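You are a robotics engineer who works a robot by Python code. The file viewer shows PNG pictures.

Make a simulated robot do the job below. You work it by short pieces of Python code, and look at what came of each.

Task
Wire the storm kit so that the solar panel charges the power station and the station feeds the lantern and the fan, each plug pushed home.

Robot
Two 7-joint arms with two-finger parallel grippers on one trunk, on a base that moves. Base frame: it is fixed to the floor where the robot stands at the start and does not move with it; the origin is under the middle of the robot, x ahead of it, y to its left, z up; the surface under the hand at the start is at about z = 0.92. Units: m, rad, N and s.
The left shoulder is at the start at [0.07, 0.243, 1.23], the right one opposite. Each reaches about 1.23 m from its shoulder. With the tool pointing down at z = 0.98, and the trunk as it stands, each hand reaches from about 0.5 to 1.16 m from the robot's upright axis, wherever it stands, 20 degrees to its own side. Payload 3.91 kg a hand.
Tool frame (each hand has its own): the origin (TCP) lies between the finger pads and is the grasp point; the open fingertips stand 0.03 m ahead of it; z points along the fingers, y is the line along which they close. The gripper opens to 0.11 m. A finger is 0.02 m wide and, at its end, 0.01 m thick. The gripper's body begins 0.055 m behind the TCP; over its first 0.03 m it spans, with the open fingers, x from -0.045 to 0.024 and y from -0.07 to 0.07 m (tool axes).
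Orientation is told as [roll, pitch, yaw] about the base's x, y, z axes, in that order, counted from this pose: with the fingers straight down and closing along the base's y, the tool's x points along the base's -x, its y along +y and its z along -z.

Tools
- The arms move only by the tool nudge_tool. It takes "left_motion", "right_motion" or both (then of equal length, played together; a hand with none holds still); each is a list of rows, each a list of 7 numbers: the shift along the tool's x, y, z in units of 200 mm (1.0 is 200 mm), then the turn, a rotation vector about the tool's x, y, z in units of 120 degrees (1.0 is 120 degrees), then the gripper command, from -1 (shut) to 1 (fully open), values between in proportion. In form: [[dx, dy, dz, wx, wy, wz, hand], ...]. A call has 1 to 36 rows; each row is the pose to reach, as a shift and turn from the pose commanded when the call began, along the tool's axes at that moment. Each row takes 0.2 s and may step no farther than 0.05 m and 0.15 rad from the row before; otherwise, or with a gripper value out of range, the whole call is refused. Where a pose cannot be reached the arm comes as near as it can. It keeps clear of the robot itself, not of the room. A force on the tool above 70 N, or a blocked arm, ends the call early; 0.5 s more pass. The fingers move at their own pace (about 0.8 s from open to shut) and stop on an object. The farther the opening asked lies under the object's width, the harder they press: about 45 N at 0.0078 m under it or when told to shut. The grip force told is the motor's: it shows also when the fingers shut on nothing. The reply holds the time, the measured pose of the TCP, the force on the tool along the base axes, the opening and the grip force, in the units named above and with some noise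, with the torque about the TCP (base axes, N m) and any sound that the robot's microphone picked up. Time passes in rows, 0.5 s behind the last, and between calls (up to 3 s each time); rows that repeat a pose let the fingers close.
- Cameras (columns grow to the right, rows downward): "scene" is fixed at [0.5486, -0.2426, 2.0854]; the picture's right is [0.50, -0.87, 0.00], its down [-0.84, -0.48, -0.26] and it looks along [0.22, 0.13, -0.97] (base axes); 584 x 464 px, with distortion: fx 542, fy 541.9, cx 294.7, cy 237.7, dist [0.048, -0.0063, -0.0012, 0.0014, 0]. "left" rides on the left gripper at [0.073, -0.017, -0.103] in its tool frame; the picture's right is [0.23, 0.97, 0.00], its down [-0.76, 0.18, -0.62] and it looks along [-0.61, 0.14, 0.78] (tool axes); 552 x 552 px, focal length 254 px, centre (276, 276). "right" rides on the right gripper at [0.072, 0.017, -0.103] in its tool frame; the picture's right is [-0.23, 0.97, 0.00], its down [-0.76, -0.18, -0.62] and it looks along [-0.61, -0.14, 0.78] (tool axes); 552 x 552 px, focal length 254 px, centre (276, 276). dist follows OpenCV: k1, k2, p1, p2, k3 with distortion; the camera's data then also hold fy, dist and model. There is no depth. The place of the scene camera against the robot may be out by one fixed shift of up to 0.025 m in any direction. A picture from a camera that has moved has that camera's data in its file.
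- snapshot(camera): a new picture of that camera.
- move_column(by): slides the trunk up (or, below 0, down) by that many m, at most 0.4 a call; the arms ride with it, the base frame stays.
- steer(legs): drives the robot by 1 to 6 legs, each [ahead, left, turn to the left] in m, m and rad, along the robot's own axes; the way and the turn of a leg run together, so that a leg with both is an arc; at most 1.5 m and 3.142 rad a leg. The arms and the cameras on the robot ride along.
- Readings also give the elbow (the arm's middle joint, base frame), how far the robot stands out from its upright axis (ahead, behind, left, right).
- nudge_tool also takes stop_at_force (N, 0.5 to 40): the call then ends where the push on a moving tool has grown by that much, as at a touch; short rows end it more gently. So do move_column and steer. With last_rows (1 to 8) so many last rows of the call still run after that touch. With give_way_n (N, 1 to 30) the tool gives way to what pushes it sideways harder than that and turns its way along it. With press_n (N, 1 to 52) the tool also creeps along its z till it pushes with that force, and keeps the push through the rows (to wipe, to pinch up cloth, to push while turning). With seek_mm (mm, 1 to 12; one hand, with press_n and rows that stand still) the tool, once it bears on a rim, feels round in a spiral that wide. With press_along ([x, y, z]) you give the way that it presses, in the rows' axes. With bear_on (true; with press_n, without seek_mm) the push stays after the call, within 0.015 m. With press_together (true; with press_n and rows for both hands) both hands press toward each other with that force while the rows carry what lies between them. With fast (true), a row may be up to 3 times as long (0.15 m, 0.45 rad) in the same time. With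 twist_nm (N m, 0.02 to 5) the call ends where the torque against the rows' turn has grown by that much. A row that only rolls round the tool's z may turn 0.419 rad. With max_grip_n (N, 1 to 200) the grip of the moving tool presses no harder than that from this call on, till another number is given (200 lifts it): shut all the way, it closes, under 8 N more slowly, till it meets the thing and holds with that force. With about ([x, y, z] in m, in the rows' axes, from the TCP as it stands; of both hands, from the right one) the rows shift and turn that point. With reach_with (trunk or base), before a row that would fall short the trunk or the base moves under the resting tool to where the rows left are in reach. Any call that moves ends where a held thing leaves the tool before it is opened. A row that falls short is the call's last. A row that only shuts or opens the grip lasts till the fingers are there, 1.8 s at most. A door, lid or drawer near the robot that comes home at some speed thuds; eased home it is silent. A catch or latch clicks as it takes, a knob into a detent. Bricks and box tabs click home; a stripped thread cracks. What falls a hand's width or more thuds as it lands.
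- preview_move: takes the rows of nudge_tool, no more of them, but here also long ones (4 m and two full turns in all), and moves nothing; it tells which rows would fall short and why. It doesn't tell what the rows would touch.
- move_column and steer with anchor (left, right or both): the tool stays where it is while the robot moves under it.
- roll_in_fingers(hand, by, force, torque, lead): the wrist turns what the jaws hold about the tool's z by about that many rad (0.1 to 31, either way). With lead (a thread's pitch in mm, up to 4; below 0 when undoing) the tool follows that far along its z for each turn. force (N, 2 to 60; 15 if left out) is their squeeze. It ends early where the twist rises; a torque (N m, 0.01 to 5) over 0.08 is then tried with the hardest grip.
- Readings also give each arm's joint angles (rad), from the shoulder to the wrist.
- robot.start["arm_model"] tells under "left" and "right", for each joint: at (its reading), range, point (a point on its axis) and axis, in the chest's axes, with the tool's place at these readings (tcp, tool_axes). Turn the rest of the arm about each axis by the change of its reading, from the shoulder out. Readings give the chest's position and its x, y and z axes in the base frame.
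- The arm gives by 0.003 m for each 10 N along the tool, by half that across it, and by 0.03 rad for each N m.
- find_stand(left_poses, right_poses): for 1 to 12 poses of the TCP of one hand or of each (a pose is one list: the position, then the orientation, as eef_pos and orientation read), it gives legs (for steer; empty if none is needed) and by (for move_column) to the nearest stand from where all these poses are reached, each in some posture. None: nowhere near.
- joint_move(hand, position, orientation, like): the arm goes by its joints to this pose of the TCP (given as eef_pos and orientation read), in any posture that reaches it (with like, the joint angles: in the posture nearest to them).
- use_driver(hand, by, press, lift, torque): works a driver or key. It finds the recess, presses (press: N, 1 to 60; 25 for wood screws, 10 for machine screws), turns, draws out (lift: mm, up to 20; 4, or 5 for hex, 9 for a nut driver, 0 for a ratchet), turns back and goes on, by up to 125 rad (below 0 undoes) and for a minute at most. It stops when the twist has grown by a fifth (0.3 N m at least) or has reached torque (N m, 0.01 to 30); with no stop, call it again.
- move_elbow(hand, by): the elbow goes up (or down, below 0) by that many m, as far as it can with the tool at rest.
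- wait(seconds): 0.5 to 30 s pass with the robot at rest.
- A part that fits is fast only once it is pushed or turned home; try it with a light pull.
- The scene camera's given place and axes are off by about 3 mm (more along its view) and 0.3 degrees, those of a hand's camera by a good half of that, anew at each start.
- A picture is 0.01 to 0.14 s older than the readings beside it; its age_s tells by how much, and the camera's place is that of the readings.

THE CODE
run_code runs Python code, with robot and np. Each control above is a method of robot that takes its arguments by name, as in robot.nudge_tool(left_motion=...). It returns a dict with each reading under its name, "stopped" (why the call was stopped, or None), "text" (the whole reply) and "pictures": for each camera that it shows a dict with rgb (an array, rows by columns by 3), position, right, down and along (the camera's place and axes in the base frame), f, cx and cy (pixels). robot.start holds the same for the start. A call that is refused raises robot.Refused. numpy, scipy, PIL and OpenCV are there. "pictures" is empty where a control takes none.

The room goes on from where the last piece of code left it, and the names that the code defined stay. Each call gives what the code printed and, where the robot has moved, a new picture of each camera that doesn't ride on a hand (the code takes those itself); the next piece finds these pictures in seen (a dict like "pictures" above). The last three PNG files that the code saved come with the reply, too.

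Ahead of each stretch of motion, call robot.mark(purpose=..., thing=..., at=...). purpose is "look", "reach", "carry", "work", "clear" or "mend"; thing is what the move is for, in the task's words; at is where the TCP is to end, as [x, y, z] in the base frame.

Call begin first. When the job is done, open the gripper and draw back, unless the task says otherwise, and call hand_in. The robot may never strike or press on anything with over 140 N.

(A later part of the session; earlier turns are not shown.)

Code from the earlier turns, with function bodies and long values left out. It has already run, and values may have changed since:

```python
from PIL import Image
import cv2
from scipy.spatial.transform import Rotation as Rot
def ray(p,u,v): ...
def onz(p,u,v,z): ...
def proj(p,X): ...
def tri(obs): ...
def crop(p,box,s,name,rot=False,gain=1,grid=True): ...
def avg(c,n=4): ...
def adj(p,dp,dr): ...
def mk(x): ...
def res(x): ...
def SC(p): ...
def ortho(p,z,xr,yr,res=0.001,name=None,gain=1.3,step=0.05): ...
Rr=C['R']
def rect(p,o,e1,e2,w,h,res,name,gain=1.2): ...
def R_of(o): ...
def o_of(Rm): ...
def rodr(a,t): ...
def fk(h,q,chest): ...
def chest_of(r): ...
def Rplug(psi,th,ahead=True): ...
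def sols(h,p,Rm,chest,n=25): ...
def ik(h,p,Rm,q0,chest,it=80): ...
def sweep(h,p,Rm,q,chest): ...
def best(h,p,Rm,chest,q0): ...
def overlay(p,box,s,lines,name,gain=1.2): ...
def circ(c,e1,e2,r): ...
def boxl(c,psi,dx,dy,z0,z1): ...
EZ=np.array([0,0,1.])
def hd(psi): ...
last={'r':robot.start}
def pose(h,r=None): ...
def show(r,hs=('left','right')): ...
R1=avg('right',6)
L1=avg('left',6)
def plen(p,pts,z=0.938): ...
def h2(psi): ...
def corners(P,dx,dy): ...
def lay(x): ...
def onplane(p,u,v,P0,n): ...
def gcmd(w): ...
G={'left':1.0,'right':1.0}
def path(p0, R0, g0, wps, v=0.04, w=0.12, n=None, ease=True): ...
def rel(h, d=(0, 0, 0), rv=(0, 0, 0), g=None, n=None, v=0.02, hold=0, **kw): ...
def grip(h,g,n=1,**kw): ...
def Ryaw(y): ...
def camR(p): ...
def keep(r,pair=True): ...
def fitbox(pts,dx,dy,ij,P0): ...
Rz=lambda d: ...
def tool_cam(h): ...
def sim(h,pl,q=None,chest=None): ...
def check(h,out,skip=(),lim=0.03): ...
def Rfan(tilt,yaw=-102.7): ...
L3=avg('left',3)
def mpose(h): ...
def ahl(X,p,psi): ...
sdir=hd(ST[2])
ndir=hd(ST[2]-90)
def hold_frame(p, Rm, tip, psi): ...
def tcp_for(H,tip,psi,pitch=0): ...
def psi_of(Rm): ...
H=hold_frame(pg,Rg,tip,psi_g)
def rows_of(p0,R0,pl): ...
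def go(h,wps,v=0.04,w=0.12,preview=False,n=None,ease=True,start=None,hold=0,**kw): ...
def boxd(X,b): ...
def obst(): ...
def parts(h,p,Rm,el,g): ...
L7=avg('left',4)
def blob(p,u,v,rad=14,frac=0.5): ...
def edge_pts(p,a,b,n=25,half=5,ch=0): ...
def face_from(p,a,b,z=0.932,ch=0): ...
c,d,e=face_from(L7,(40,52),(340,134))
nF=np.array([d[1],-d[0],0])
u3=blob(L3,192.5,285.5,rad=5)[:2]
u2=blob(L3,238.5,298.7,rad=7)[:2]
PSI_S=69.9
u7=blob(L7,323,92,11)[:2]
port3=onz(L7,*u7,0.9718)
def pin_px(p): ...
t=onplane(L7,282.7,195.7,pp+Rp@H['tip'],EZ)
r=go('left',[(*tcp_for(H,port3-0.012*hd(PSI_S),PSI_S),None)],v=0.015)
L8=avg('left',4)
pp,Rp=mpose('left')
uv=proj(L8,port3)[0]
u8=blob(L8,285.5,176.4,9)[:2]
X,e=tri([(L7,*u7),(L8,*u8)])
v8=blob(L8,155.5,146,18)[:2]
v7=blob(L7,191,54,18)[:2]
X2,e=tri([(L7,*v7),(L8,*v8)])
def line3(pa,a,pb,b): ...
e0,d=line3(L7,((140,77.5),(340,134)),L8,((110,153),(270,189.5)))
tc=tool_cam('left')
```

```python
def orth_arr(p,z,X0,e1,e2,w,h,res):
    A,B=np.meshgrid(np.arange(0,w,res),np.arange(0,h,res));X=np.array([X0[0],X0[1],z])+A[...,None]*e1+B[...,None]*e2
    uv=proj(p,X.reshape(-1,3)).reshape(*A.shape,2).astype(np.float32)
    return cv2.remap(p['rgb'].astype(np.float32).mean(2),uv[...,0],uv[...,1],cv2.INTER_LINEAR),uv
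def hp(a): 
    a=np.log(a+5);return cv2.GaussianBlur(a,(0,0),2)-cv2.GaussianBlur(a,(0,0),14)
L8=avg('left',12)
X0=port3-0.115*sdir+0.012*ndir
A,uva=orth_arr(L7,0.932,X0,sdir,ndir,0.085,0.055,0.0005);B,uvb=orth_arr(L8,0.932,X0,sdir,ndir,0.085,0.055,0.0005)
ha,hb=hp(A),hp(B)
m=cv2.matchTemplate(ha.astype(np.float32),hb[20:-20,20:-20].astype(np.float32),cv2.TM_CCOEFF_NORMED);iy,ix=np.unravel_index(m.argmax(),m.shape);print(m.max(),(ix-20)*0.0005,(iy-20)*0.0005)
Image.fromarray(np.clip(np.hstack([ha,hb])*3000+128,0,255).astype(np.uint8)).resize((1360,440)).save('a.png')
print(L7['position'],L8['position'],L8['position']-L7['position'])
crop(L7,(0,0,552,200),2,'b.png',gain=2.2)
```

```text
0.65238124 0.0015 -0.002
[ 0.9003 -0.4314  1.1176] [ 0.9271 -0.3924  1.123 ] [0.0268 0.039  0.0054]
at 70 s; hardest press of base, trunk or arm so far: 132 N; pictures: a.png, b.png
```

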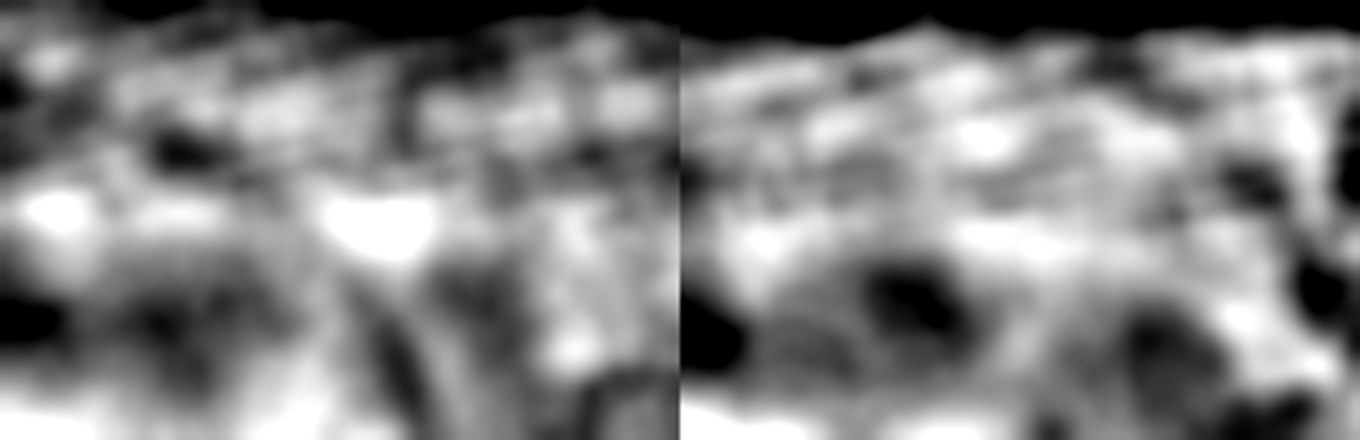

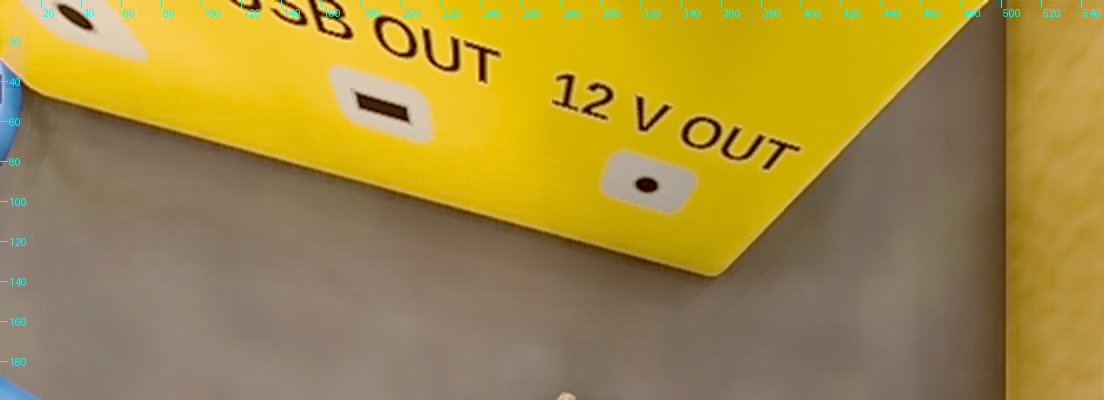

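```python
for z in (0.932,0.9457):
    # face plane through the bottom edge at that height; vertical edges give the length
    c,d,e=face_from(L7,(40,52),(340,134),z=z);d*=np.sign(d[0]);n=np.array([d[1],-d[0],0])
    Xr=np.array([onplane(L7,*q,c,n) for q in edge_pts(L7,(375,122),(480,15))])
    h1=onplane(L7,37.16,8.17,c,n);h2_=onplane(L7,190.81,53.27,c,n);h3=onplane(L7,322.85,92.08,c,n)
    print(z,'half length',((Xr-h2_)@d)[[0,12,24]],Xr[[0,24],2],'spacing',np.linalg.norm(h3-h2_),np.linalg.norm(h1-h2_),h2_)
crop(L8,(300,100,552,380),4,'a.png',gain=1.8);crop(L7,(300,100,552,380),4,'b.png',gain=1.8)
```

```text
0.932 half length [0.1137 0.1138 0.1139] [0.9559 1.0294] spacing 0.07438588023093372 0.07440810746914694 [ 0.891  -0.3201  0.9686]
0.9457 half length [0.1053 0.1054 0.1055] [0.9679 1.0359] spacing 0.06889511213199101 0.06891569867427995 [ 0.8917 -0.3283  0.9796]
at 70 s; hardest press of base, trunk or arm so far: 132 N; pictures: a.png, b.png
```

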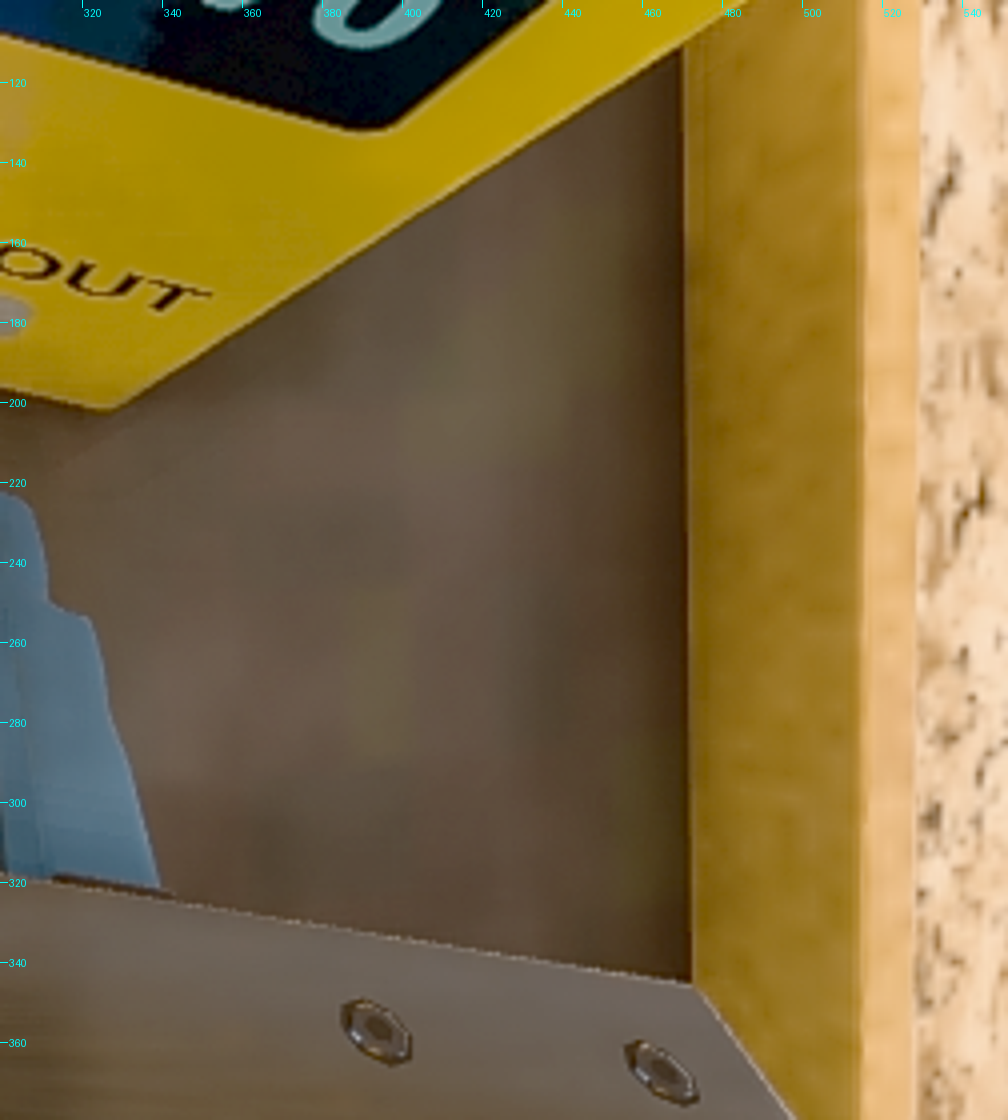

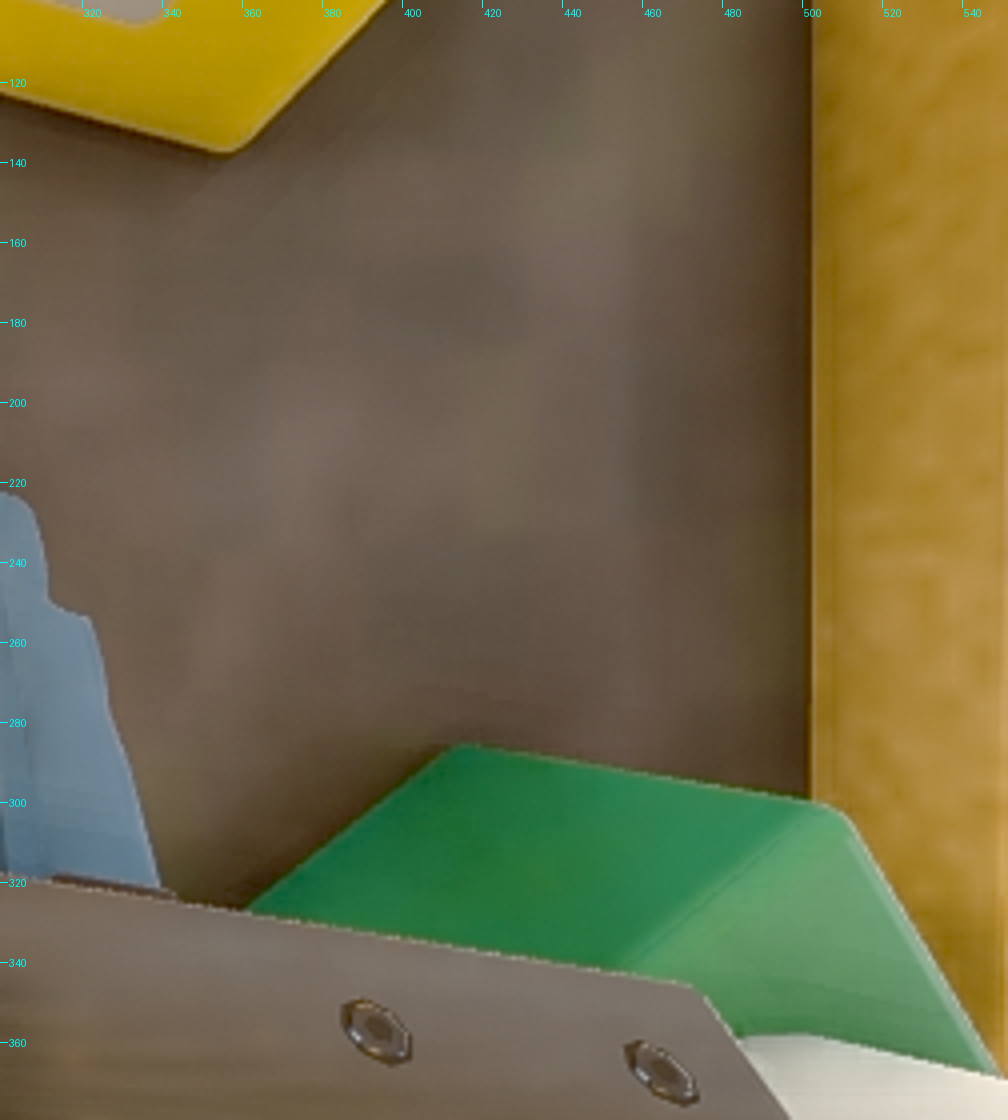

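```python
pp,Rp=mpose('left');tipw=pp+Rp@H['tip']
hole=onz(L8,*u8,0.975);off=ahl(hole,tipw,PSI_S);print(off)
robot.mark(purpose='work',thing='blue lead plug into the power station 12 V OUT',at=[float(x) for x in pp+(hole-tipw)+0.011*hd(PSI_S)])
lat=off[1]*hd(PSI_S+90)+off[2]*EZ
r=go('left',[(pp+lat+(off[0]-0.004)*hd(PSI_S),None,None),(pp+lat+(off[0]+0.008)*hd(PSI_S),None,None)],start=(pp,Rp),v=0.002,ease=False,stop_at_force=4);show(r,['left'])
L9=avg('left',6);pin_px(L9);p9,R9=mpose('left');print(ahl(p9,pp,PSI_S))
```

```text
[0.0102 0.0008 0.0031]
t 72.4 stopped: stopped in row 10 (left hand): the force on the tool changed by as much as was asked; the commanded pose now lies on the row's line, as far along as the tool got
  left [ 0.9451 -0.3849  0.9996] [  -0.2   34.6 -110.4] F [-0.1, -1.8, -1.3] T [-0.08, 0.03, -0.01] w 0.0117 gf 45.0 
     q [1.599, -0.005, -2.103, 1.047, -1.745, 1.515, 2.316] el [0.6108, -0.1243, 1.3676]
  | left joints allow a turn about the tool's z of: [5.236, -0.698]
  | hardest press of base, trunk or arm so far: 132 N
  | stops so far: 3, the hardest at 84 N
  | stopped in row 10 (left hand): the force on the tool changed by as much as was asked; the commanded pose now lies on the row's line, as far along as the tool got
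[0.0132 0.0023 0.003 ]
at 72 s; hardest press of base, trunk or arm so far: 132 N; pictures: scene, a.png
```

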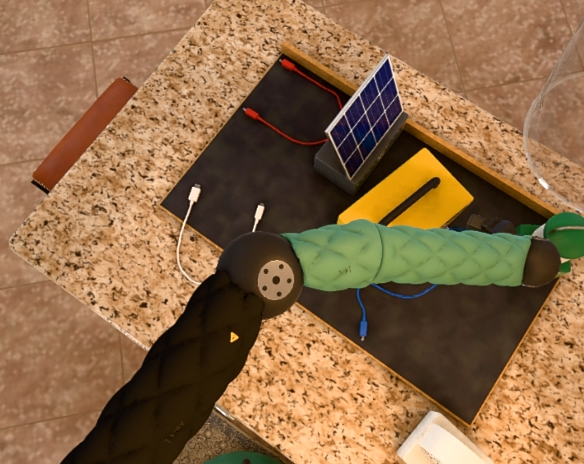

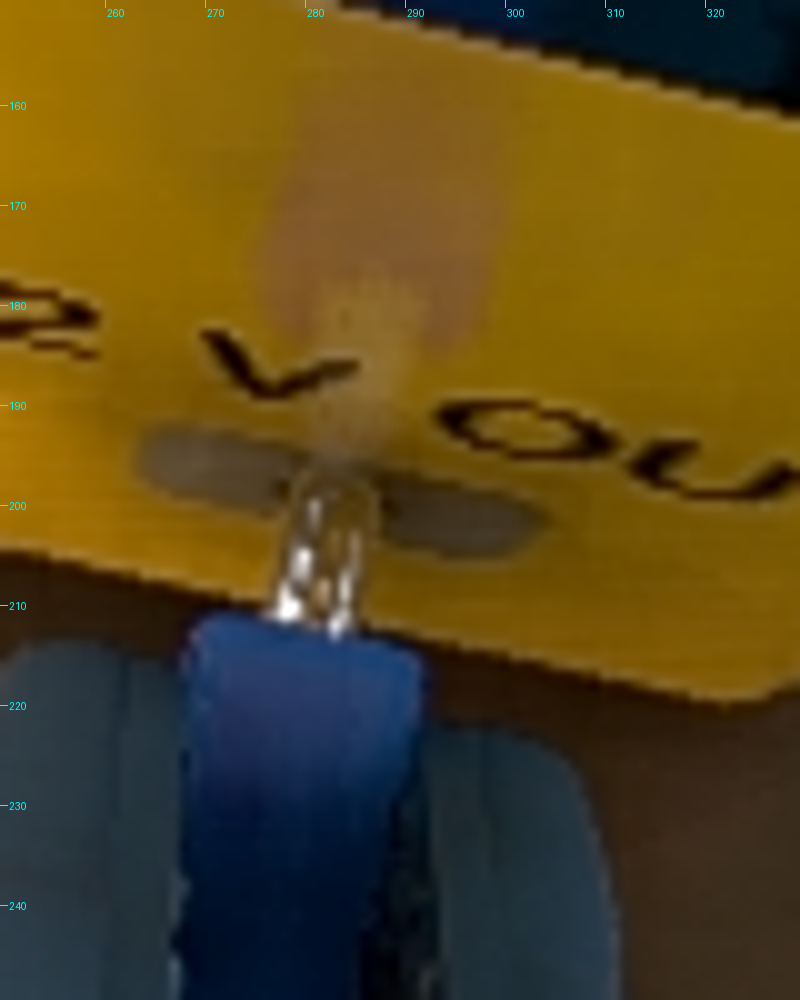

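```python
L9=avg('left',16);crop(L9,(258,182,310,218),22,'a.png',gain=1.8)
crop(L8,(258,162,310,218),18,'b.png',gain=1.8)
v9=blob(L9,*proj(L9,onz(L8,*v8,0.973))[0],18)[:2];print(v9,proj(L9,onz(L8,*v8,0.973)))
print(tri([(L7,*v7),(L9,*v9)]),tri([(L8,*v8),(L9,*v9)]))
print(last['r']['left_eef_pos'],p9)
```

```text
(np.float64(157.0209687169412), np.float64(171.5236700921868)) [[158.6505 172.9532]]
(array([ 0.8915, -0.3268,  0.9775]), [array([-0.1, -0.1]), array([0.1, 0. ])]) (array([ 0.8889, -0.3227,  0.9656]), [array([-0.7, -0.1]), array([0.8, 0.1])])
[0.9451, -0.3849, 0.9996] [ 0.9445 -0.3854  0.9996]
at 72 s; hardest press of base, trunk or arm so far: 132 N; pictures: a.png, b.png
```

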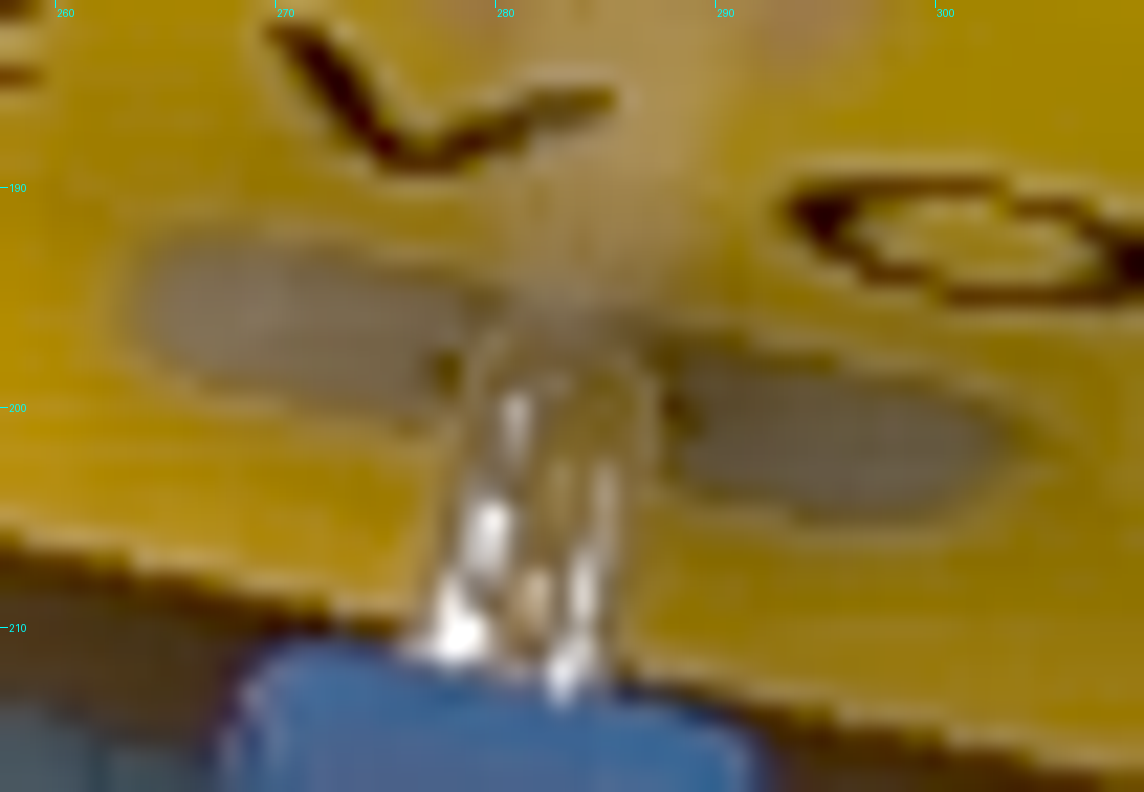

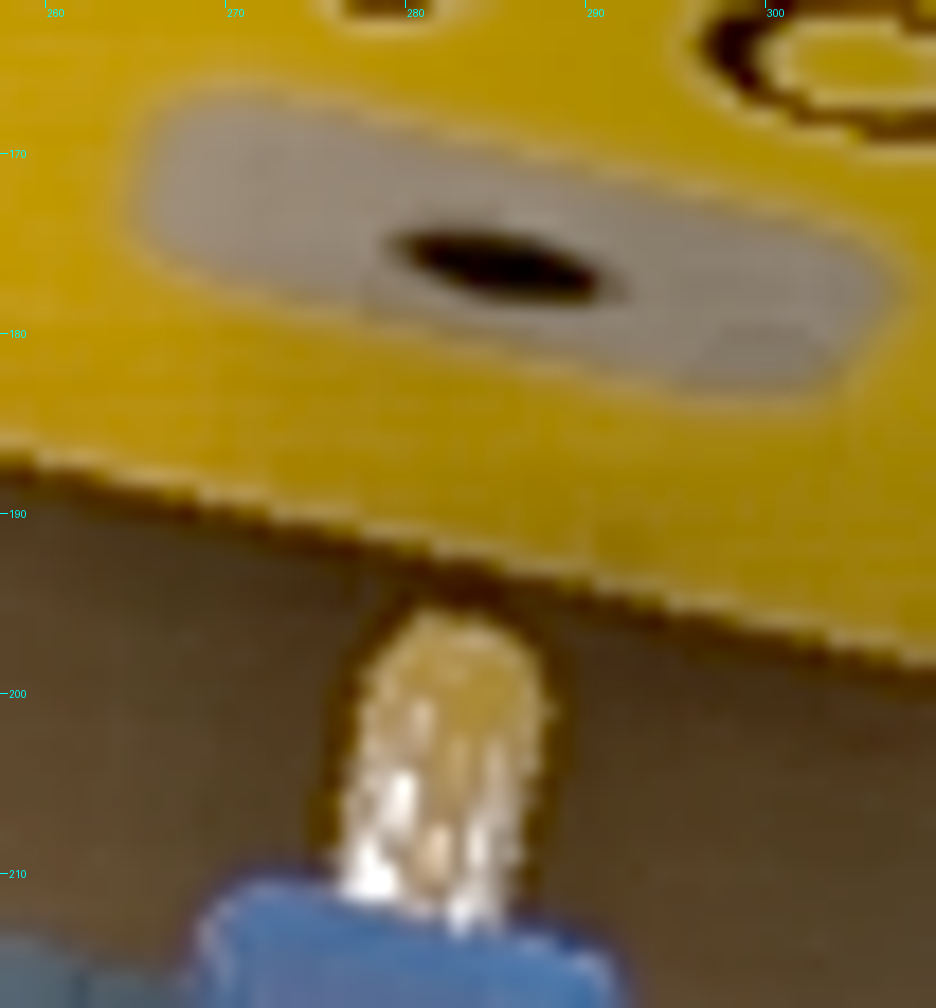

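```python
ax=[float(x) for x in H['R'][:,0]]
r=keep(robot.nudge_tool(left_motion=[[0,0,0,0,0,0,-1]]*2,press_n=14,seek_mm=3,press_along=ax));show(r,['left'])
L10=avg('left',8);pin_px(L10);p10,R10=mpose('left');print(ahl(p10,p9,PSI_S),psi_of(R10))
```

```text
t 78.6 stopped: stopped in row 2 (left hand): it sank and bears again, or is held from two sides; the commanded pose is now the measured one
  left [ 0.9491 -0.3766  0.994 ] [   0.    32.5 -109.8] F [2.1, -2.5, -0.5] T [-0.1, 0.0, -0.09] w 0.0117 gf 45.0 
     q [1.59, 0.012, -2.087, 1.047, -1.74, 1.494, 2.309] el [0.6124, -0.1157, 1.3645]
  | left joints allow a turn about the tool's z of: [5.236, -0.698]
  | the left tool went since the first touch: [0.0037, 0.0071, -0.0052]
  | hardest press of base, trunk or arm so far: 132 N
  | stops so far: 3, the hardest at 84 N
  | stopped in row 2 (left hand): it sank and bears again, or is held from two sides; the commanded pose is now the measured one
[ 0.0087 -0.0011 -0.0054] 70.03868221906052
at 79 s; hardest press of base, trunk or arm so far: 132 N; pictures: scene, a.png
```

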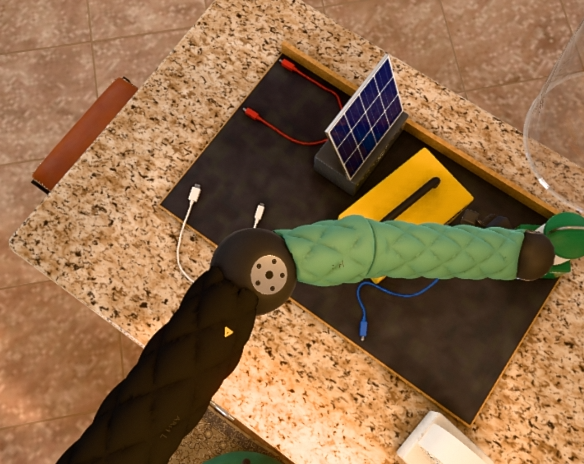

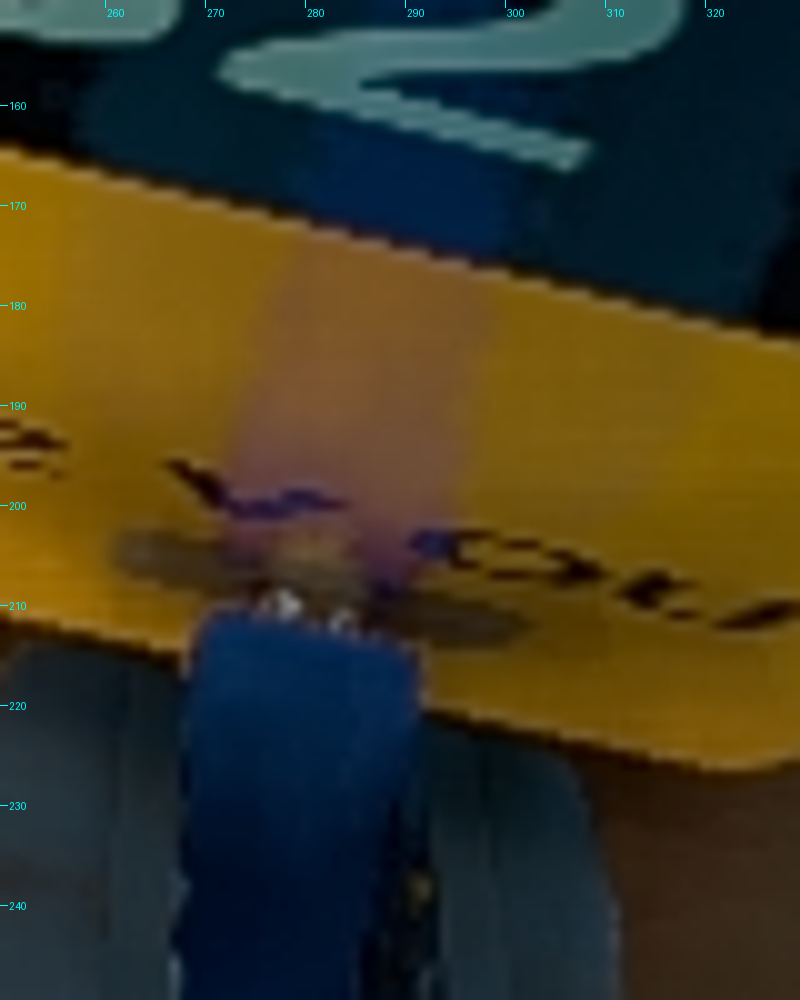

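```python
def press(h,H,f,pitch=0,n=5,**kw):
    piv=H['tip']-0.007*H['R'][:,0];axp=-H['R'][:,1]
    rows=[[0,0,0,*[float(x) for x in axp*pitch*min(1,(i+1)/2)/120],-1] for i in range(n)]
    return keep(robot.nudge_tool(**{h+'_motion':rows},press_n=f,press_along=[float(x) for x in H['R'][:,0]],about=[float(x) for x in piv],**kw))
def pitch_of(H,Rm): return np.degrees(np.arcsin((Rm@H['R'][:,0])[2]))
print(pitch_of(H,R10), pitch_of(H,R10@Rot.from_rotvec(-H['R'][:,1]*np.radians(3)).as_matrix()))
r=press('left',H,20,pitch=3.2,n=6);show(r,['left'])
L11=avg('left',8);crop(L11,(250,180,320,240),14,'a.png',gain=1.8);p11,R11=mpose('left');print(ahl(p11+R11@H['tip'],p10+R10@H['tip'],PSI_S),psi_of(R11),pitch_of(H,R11))
```

```text
-2.1689269639637683 0.8310730212113228
t 80.2 stopped: None
  left [ 0.95   -0.376   0.9934] [   0.1   34.5 -110.2] F [-6.7, -22.5, -1.4] T [-0.63, 0.23, -0.02] w 0.0117 gf 44.7 
     q [1.59, 0.009, -2.103, 1.047, -1.756, 1.501, 2.311] el [0.6111, -0.1183, 1.3661]
  | left joints allow a turn about the tool's z of: [5.236, -0.698]
  | heard: snap
  | hardest press of base, trunk or arm so far: 132 N
  | stops so far: 3, the hardest at 84 N
[ 0.0031 -0.0015  0.0012] 69.70643121099823 -0.20687508657347653
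at 80 s; hardest press of base, trunk or arm so far: 132 N; pictures: scene, a.png
```

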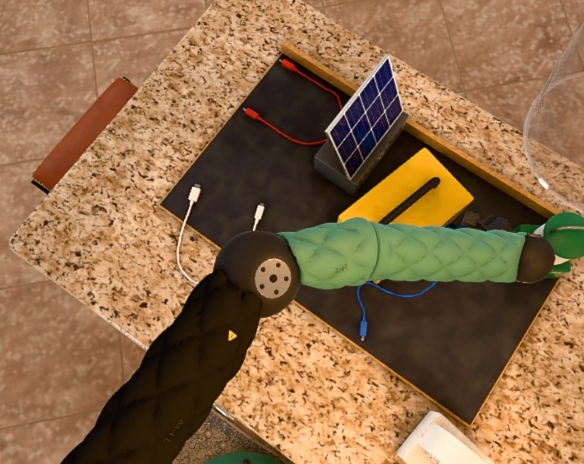

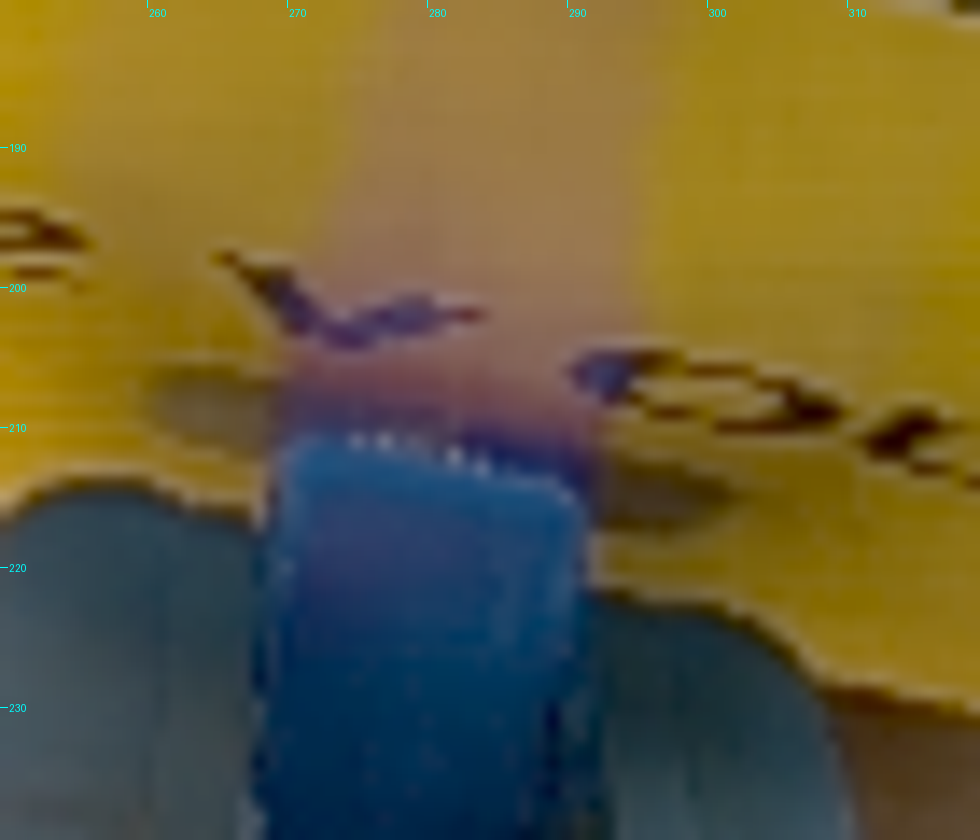

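```python
def axial(r,psi,h='left'): return np.array([np.array(r[h+'_force'])@v for v in (hd(psi),hd(psi+90),EZ)])
def slide(h,H,d,pitch=0,n=2,hold=2,lat=0,up=0,**kw):
    piv=H['tip']-0.007*H['R'][:,0];axp=-H['R'][:,1];dv=H['R']@np.array([d,lat,up])
    rows=[[*[float(x) for x in dv*min(1,(i+1)/n)/0.2],*[float(x) for x in axp*pitch*min(1,(i+1)/n)/120],G[h]] for i in range(n+hold)]
    return keep(robot.nudge_tool(**{h+'_motion':rows},about=[float(x) for x in piv],**kw))
r=slide('left',H,-0.005,pitch=-0.8);p12,R12=mpose('left');print(axial(r,PSI_S),ahl(p12+R12@H['tip'],p11+R11@H['tip'],PSI_S),pitch_of(H,R12))
```

```text
[-12.2358  -3.5193  -0.4   ] [-0.0005  0.0012 -0.0006] -0.7787401380172029
at 81 s; hardest press of base, trunk or arm so far: 132 N; pictures: scene
```

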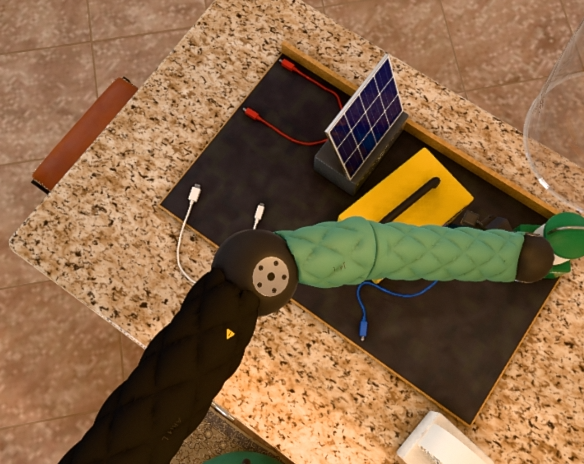

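```python
r=slide('left',H,-0.0068,lat=-0.001,pitch=0.3);p13,R13=mpose('left');print(axial(r,PSI_S),ahl(p13+R13@H['tip'],p11+R11@H['tip'],PSI_S),pitch_of(H,R13));show(r,['left'])
L12=avg('left',8);crop(L12,(250,180,320,240),14,'a.png',gain=1.8)
```

```text
[ 1.3651  0.9255 -0.8   ] [-0.0003  0.0006 -0.0003] 0.20748054858305556
t 82.2 stopped: None
  left [ 0.9501 -0.3763  0.9931] [   0.1   35.  -110. ] F [-0.4, 1.6, -0.8] T [-0.03, 0.08, 0.05] w 0.0117 gf 44.5 
     q [1.588, 0.0, -2.105, 1.038, -1.759, 1.51, 2.314] el [0.61, -0.1168, 1.3663]
  | left joints allow a turn about the tool's z of: [5.236, -0.698]
  | hardest press of base, trunk or arm so far: 132 N
  | stops so far: 3, the hardest at 84 N
at 82 s; hardest press of base, trunk or arm so far: 132 N; pictures: scene, a.png
```

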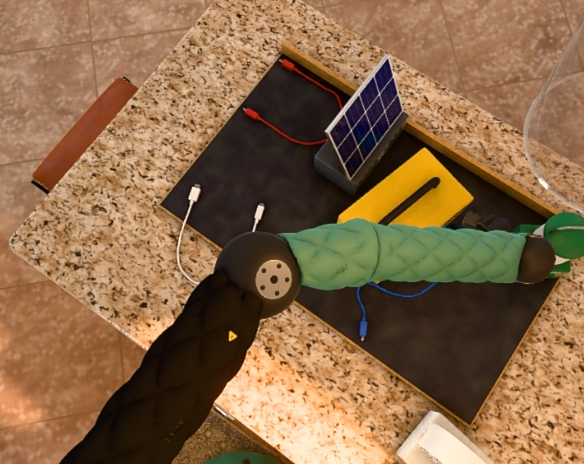

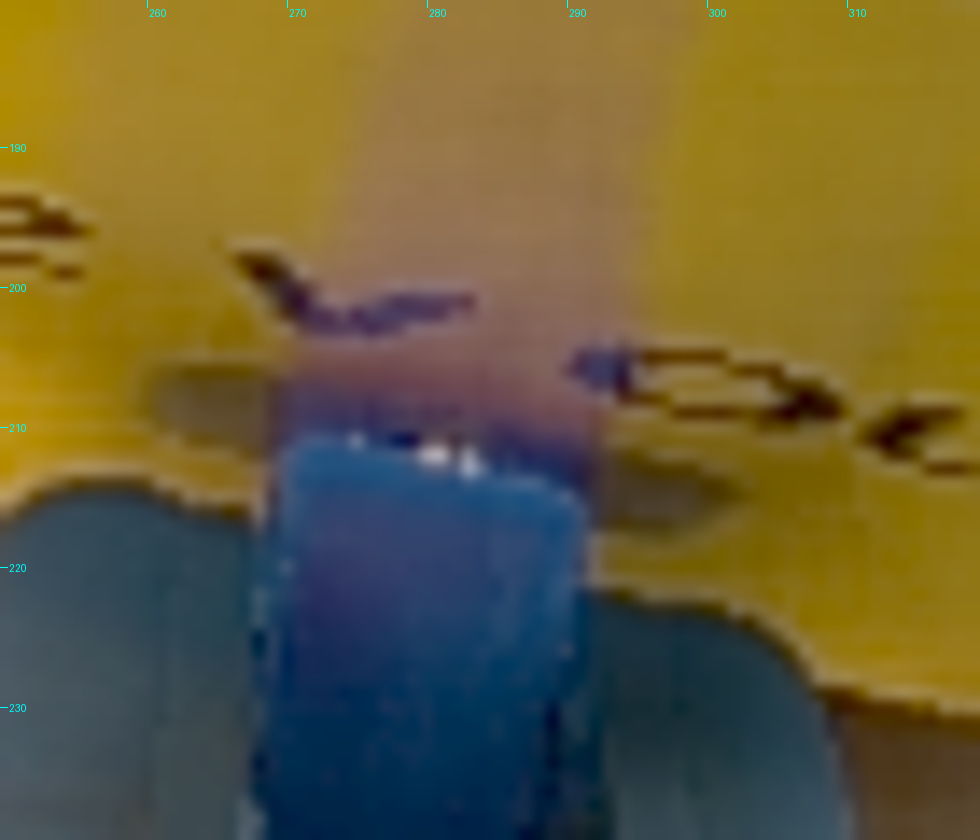

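```python
r=slide('left',H,-0.0013,n=1,hold=2);p14,R14=mpose('left');f=axial(r,PSI_S);d=ahl(p14+R14@H['tip'],p11+R11@H['tip'],PSI_S);print(f,d)
L12=avg('left',8);crop(L12,(250,180,320,240),14,'a.png',gain=1.8)
print('pin tip seated',p14+R14@H['tip'])
```

```text
[5.6689 1.968  2.    ] [ 0.0003  0.0015 -0.001 ]
pin tip seated [ 0.9629 -0.3379  0.9683]
at 83 s; hardest press of base, trunk or arm so far: 132 N; pictures: scene, a.png
```

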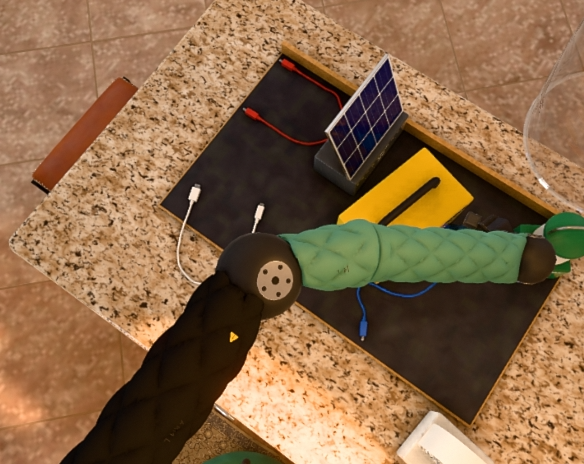

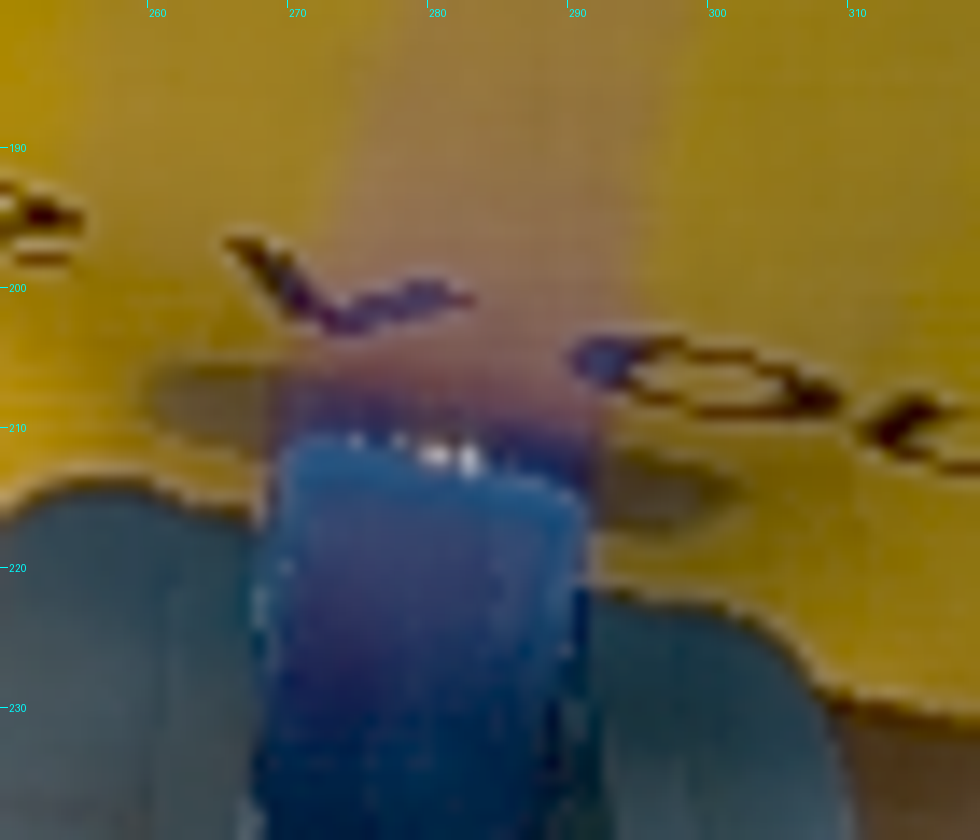

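```python
robot.mark(purpose='clear',thing='blue lead plug',at=[0.92,-0.41,1.05])
r=grip('left',gcmd(0.028))
p0,R0=mpose('left')
tA=onz(L1,473,104,0.937);eA=onz(L1,487.5,62,0.937);print(tA,eA,np.degrees(np.arctan2(*(tA-eA)[1::-1])))
pA=np.array([0.760,0.153,0.937]);RA=Rplug(16,35)
wp=[(p0+[0,0,0.035]-0.012*hd(70),None,None),(p0+[0,0,0.10]-0.03*hd(70)-0.05*sdir,None,None),((0.76,-0.30,1.17),Rplug(50,35),gcmd(0.04)),((0.70,0.03,1.12),Rplug(20,35),None),(pA-0.10*RA[:,2],RA,None)]
pl=go('left',wp,preview=True);check('left',sim('left',pl),lim=0.03)
```

```text
[0.7818 0.1637 0.937 ] [0.7352 0.1493 0.937 ] 17.112187640872964
22 rows; every row is in reach
rows 22 max ik err 0.0000 end q [ 1.96  1.19 -2.47  2.06 -2.43  0.88  1.55] elbow [0.29 0.4  1.43] close: {('body', 'lantop'): (np.float64(0.023), 1), ('palm', 'lantop'): (np.float64(0.019), 0), ('wrist', 'lantop'): (np.float64(0.018), 0), ('fore', 'lantop'): (np.float64(0.022), 0), ('fing', 'station'): (np.float64(0.013), 0)}
at 85 s; hardest press of base, trunk or arm so far: 132 N; pictures: scene
```

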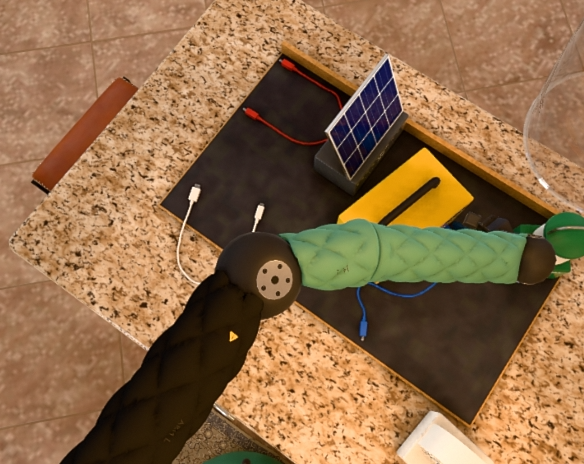

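```python
R3=avg('right',4);crop(R3,(0,0,552,420),2,'a.png',gain=1.2);crop(R0_ if 'R0_' in globals() else Rr,(0,180,120,340),6,'b.png',gain=1.4)
crop(R1,(0,0,552,420),2,'c.png',gain=1.2)
```

```text
at 85 s; hardest press of base, trunk or arm so far: 132 N; pictures: a.png, b.png, c.png
```

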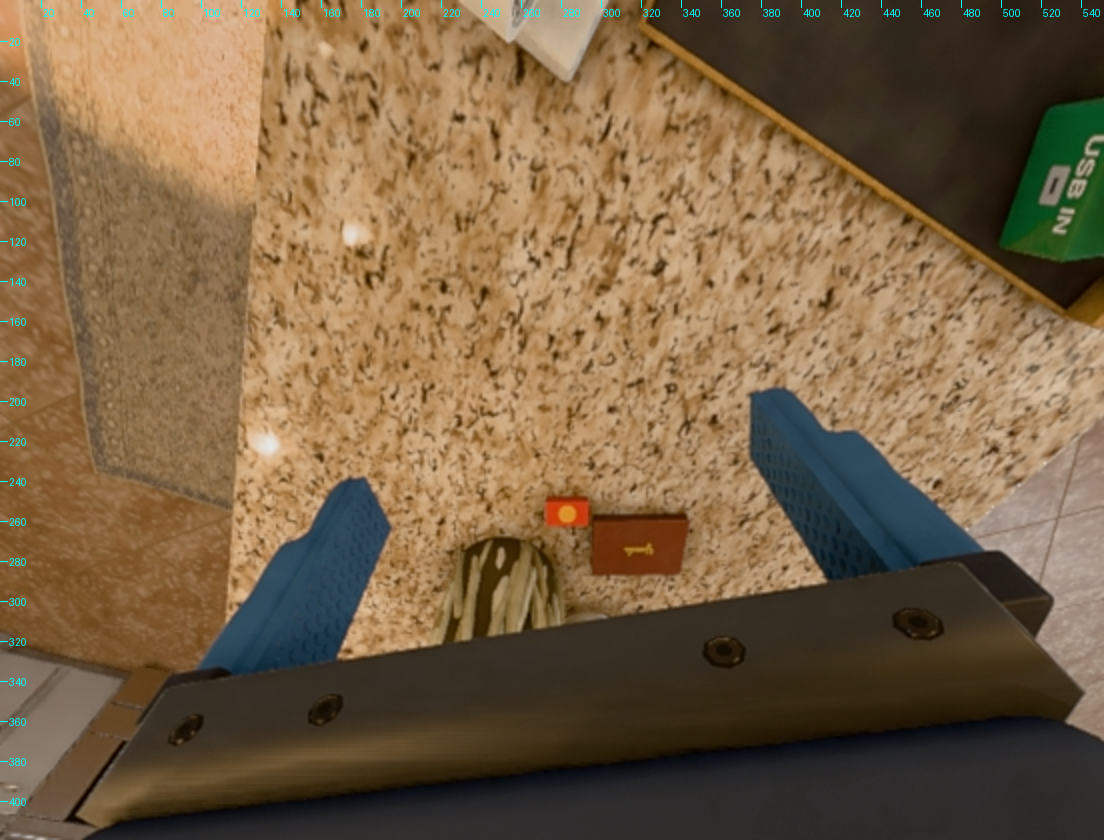

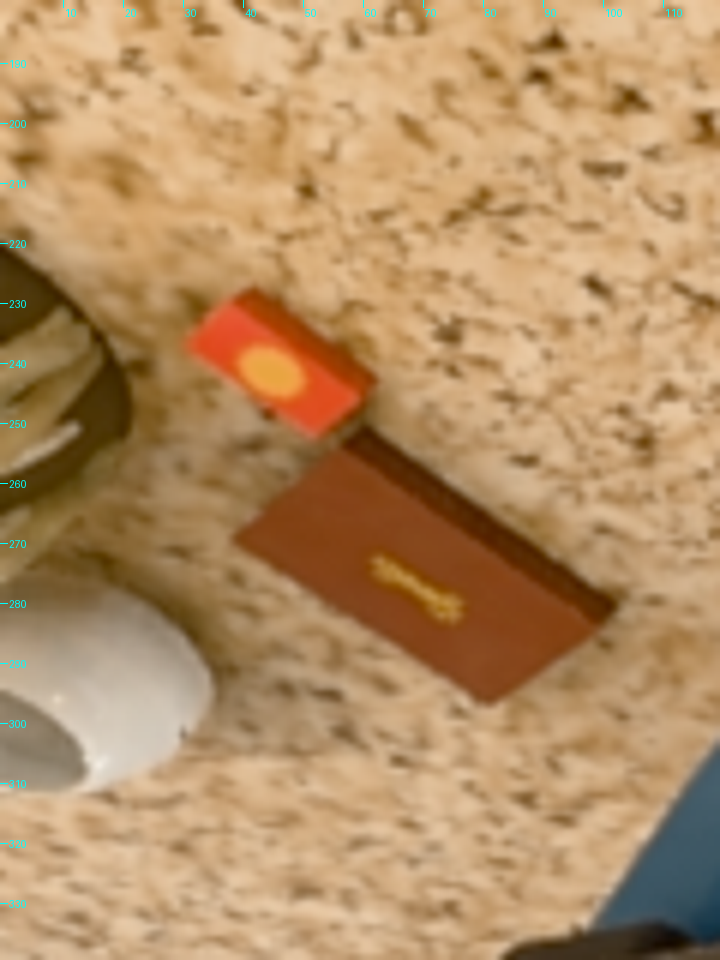

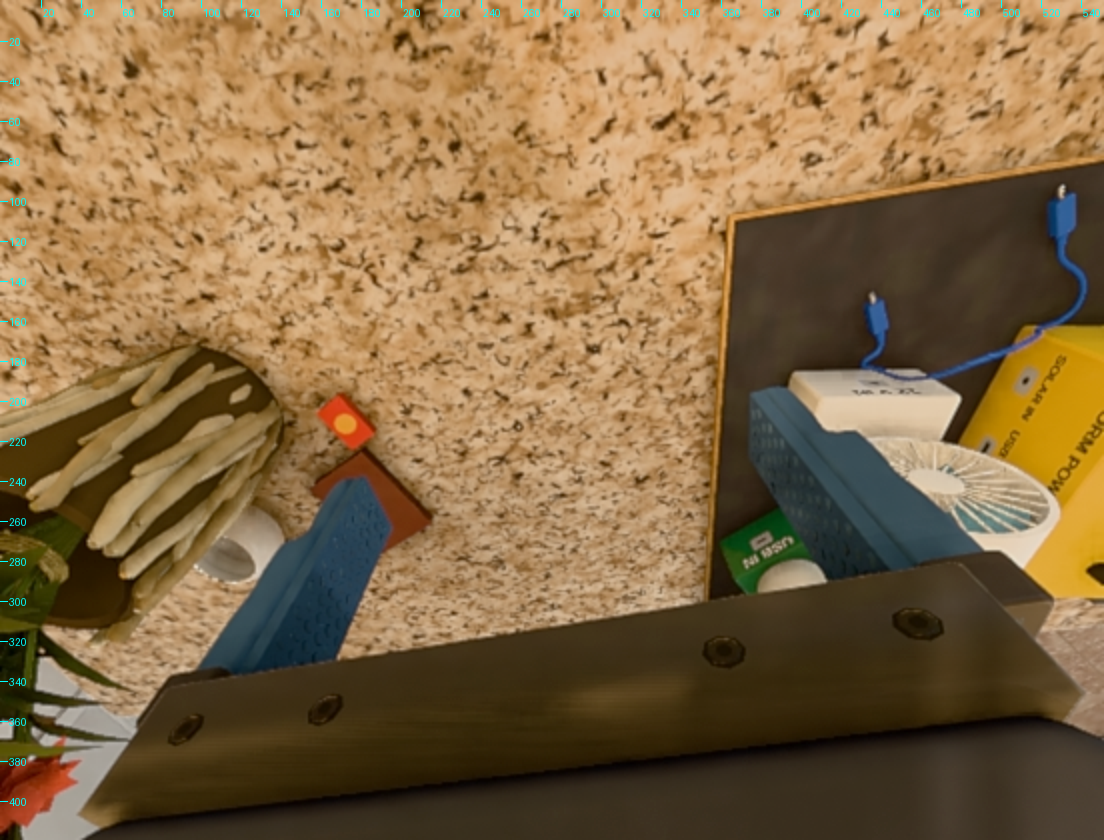

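```python
print([onz(R1,*q,0.92) for q in [(98,172),(128,190),(141,215)]],[onz(R3,*q,0.92) for q in [(229,277),(248,268),(270,275)]])
print(onz(R1,172,211,0.935),onz(R3,283,256,0.935))
r=go('left',wp[:2],v=0.03)
robot.mark(purpose='reach',thing='white lead USB-A plug',at=[0.75,0.15,0.963])
r=go('left',wp[2:]);show(r,['left'])
LA1=avg('left',4);crop(LA1,(0,0,552,400),2,'a.png',gain=1.0)
S4=SC(avg('scene',3));crop(S4,(320,200,584,400),4,'b.png',gain=1.3)
```

```text
[array([ 0.6207, -1.1073,  0.92  ]), array([ 0.6673, -1.0691,  0.92  ]), array([ 0.7249, -1.0733,  0.92  ])] [array([ 0.618 , -1.1101,  0.92  ]), array([ 0.6582, -1.0638,  0.92  ]), array([ 0.72  , -1.0666,  0.92  ])]
[ 0.7267 -0.9924  0.935 ] [ 0.7278 -0.9884  0.935 ]
t 91.5 stopped: None
  left [0.7042 0.1362 1.0202] [  -0.2   35.  -164. ] F [1.7, 0.2, -0.2] T [0.02, 0.01, -0.02] w 0.0398 gf 0.1 
     q [1.73, 1.276, -2.157, 2.087, -2.423, 0.986, 1.438] el [0.2553, 0.4182, 1.3794]
  | left joints allow a turn about the tool's z of: [4.538, -1.571]
  | hardest press of base, trunk or arm so far: 132 N
  | stops so far: 3, the hardest at 84 N
at 92 s; hardest press of base, trunk or arm so far: 132 N; pictures: scene, a.png, b.png
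```

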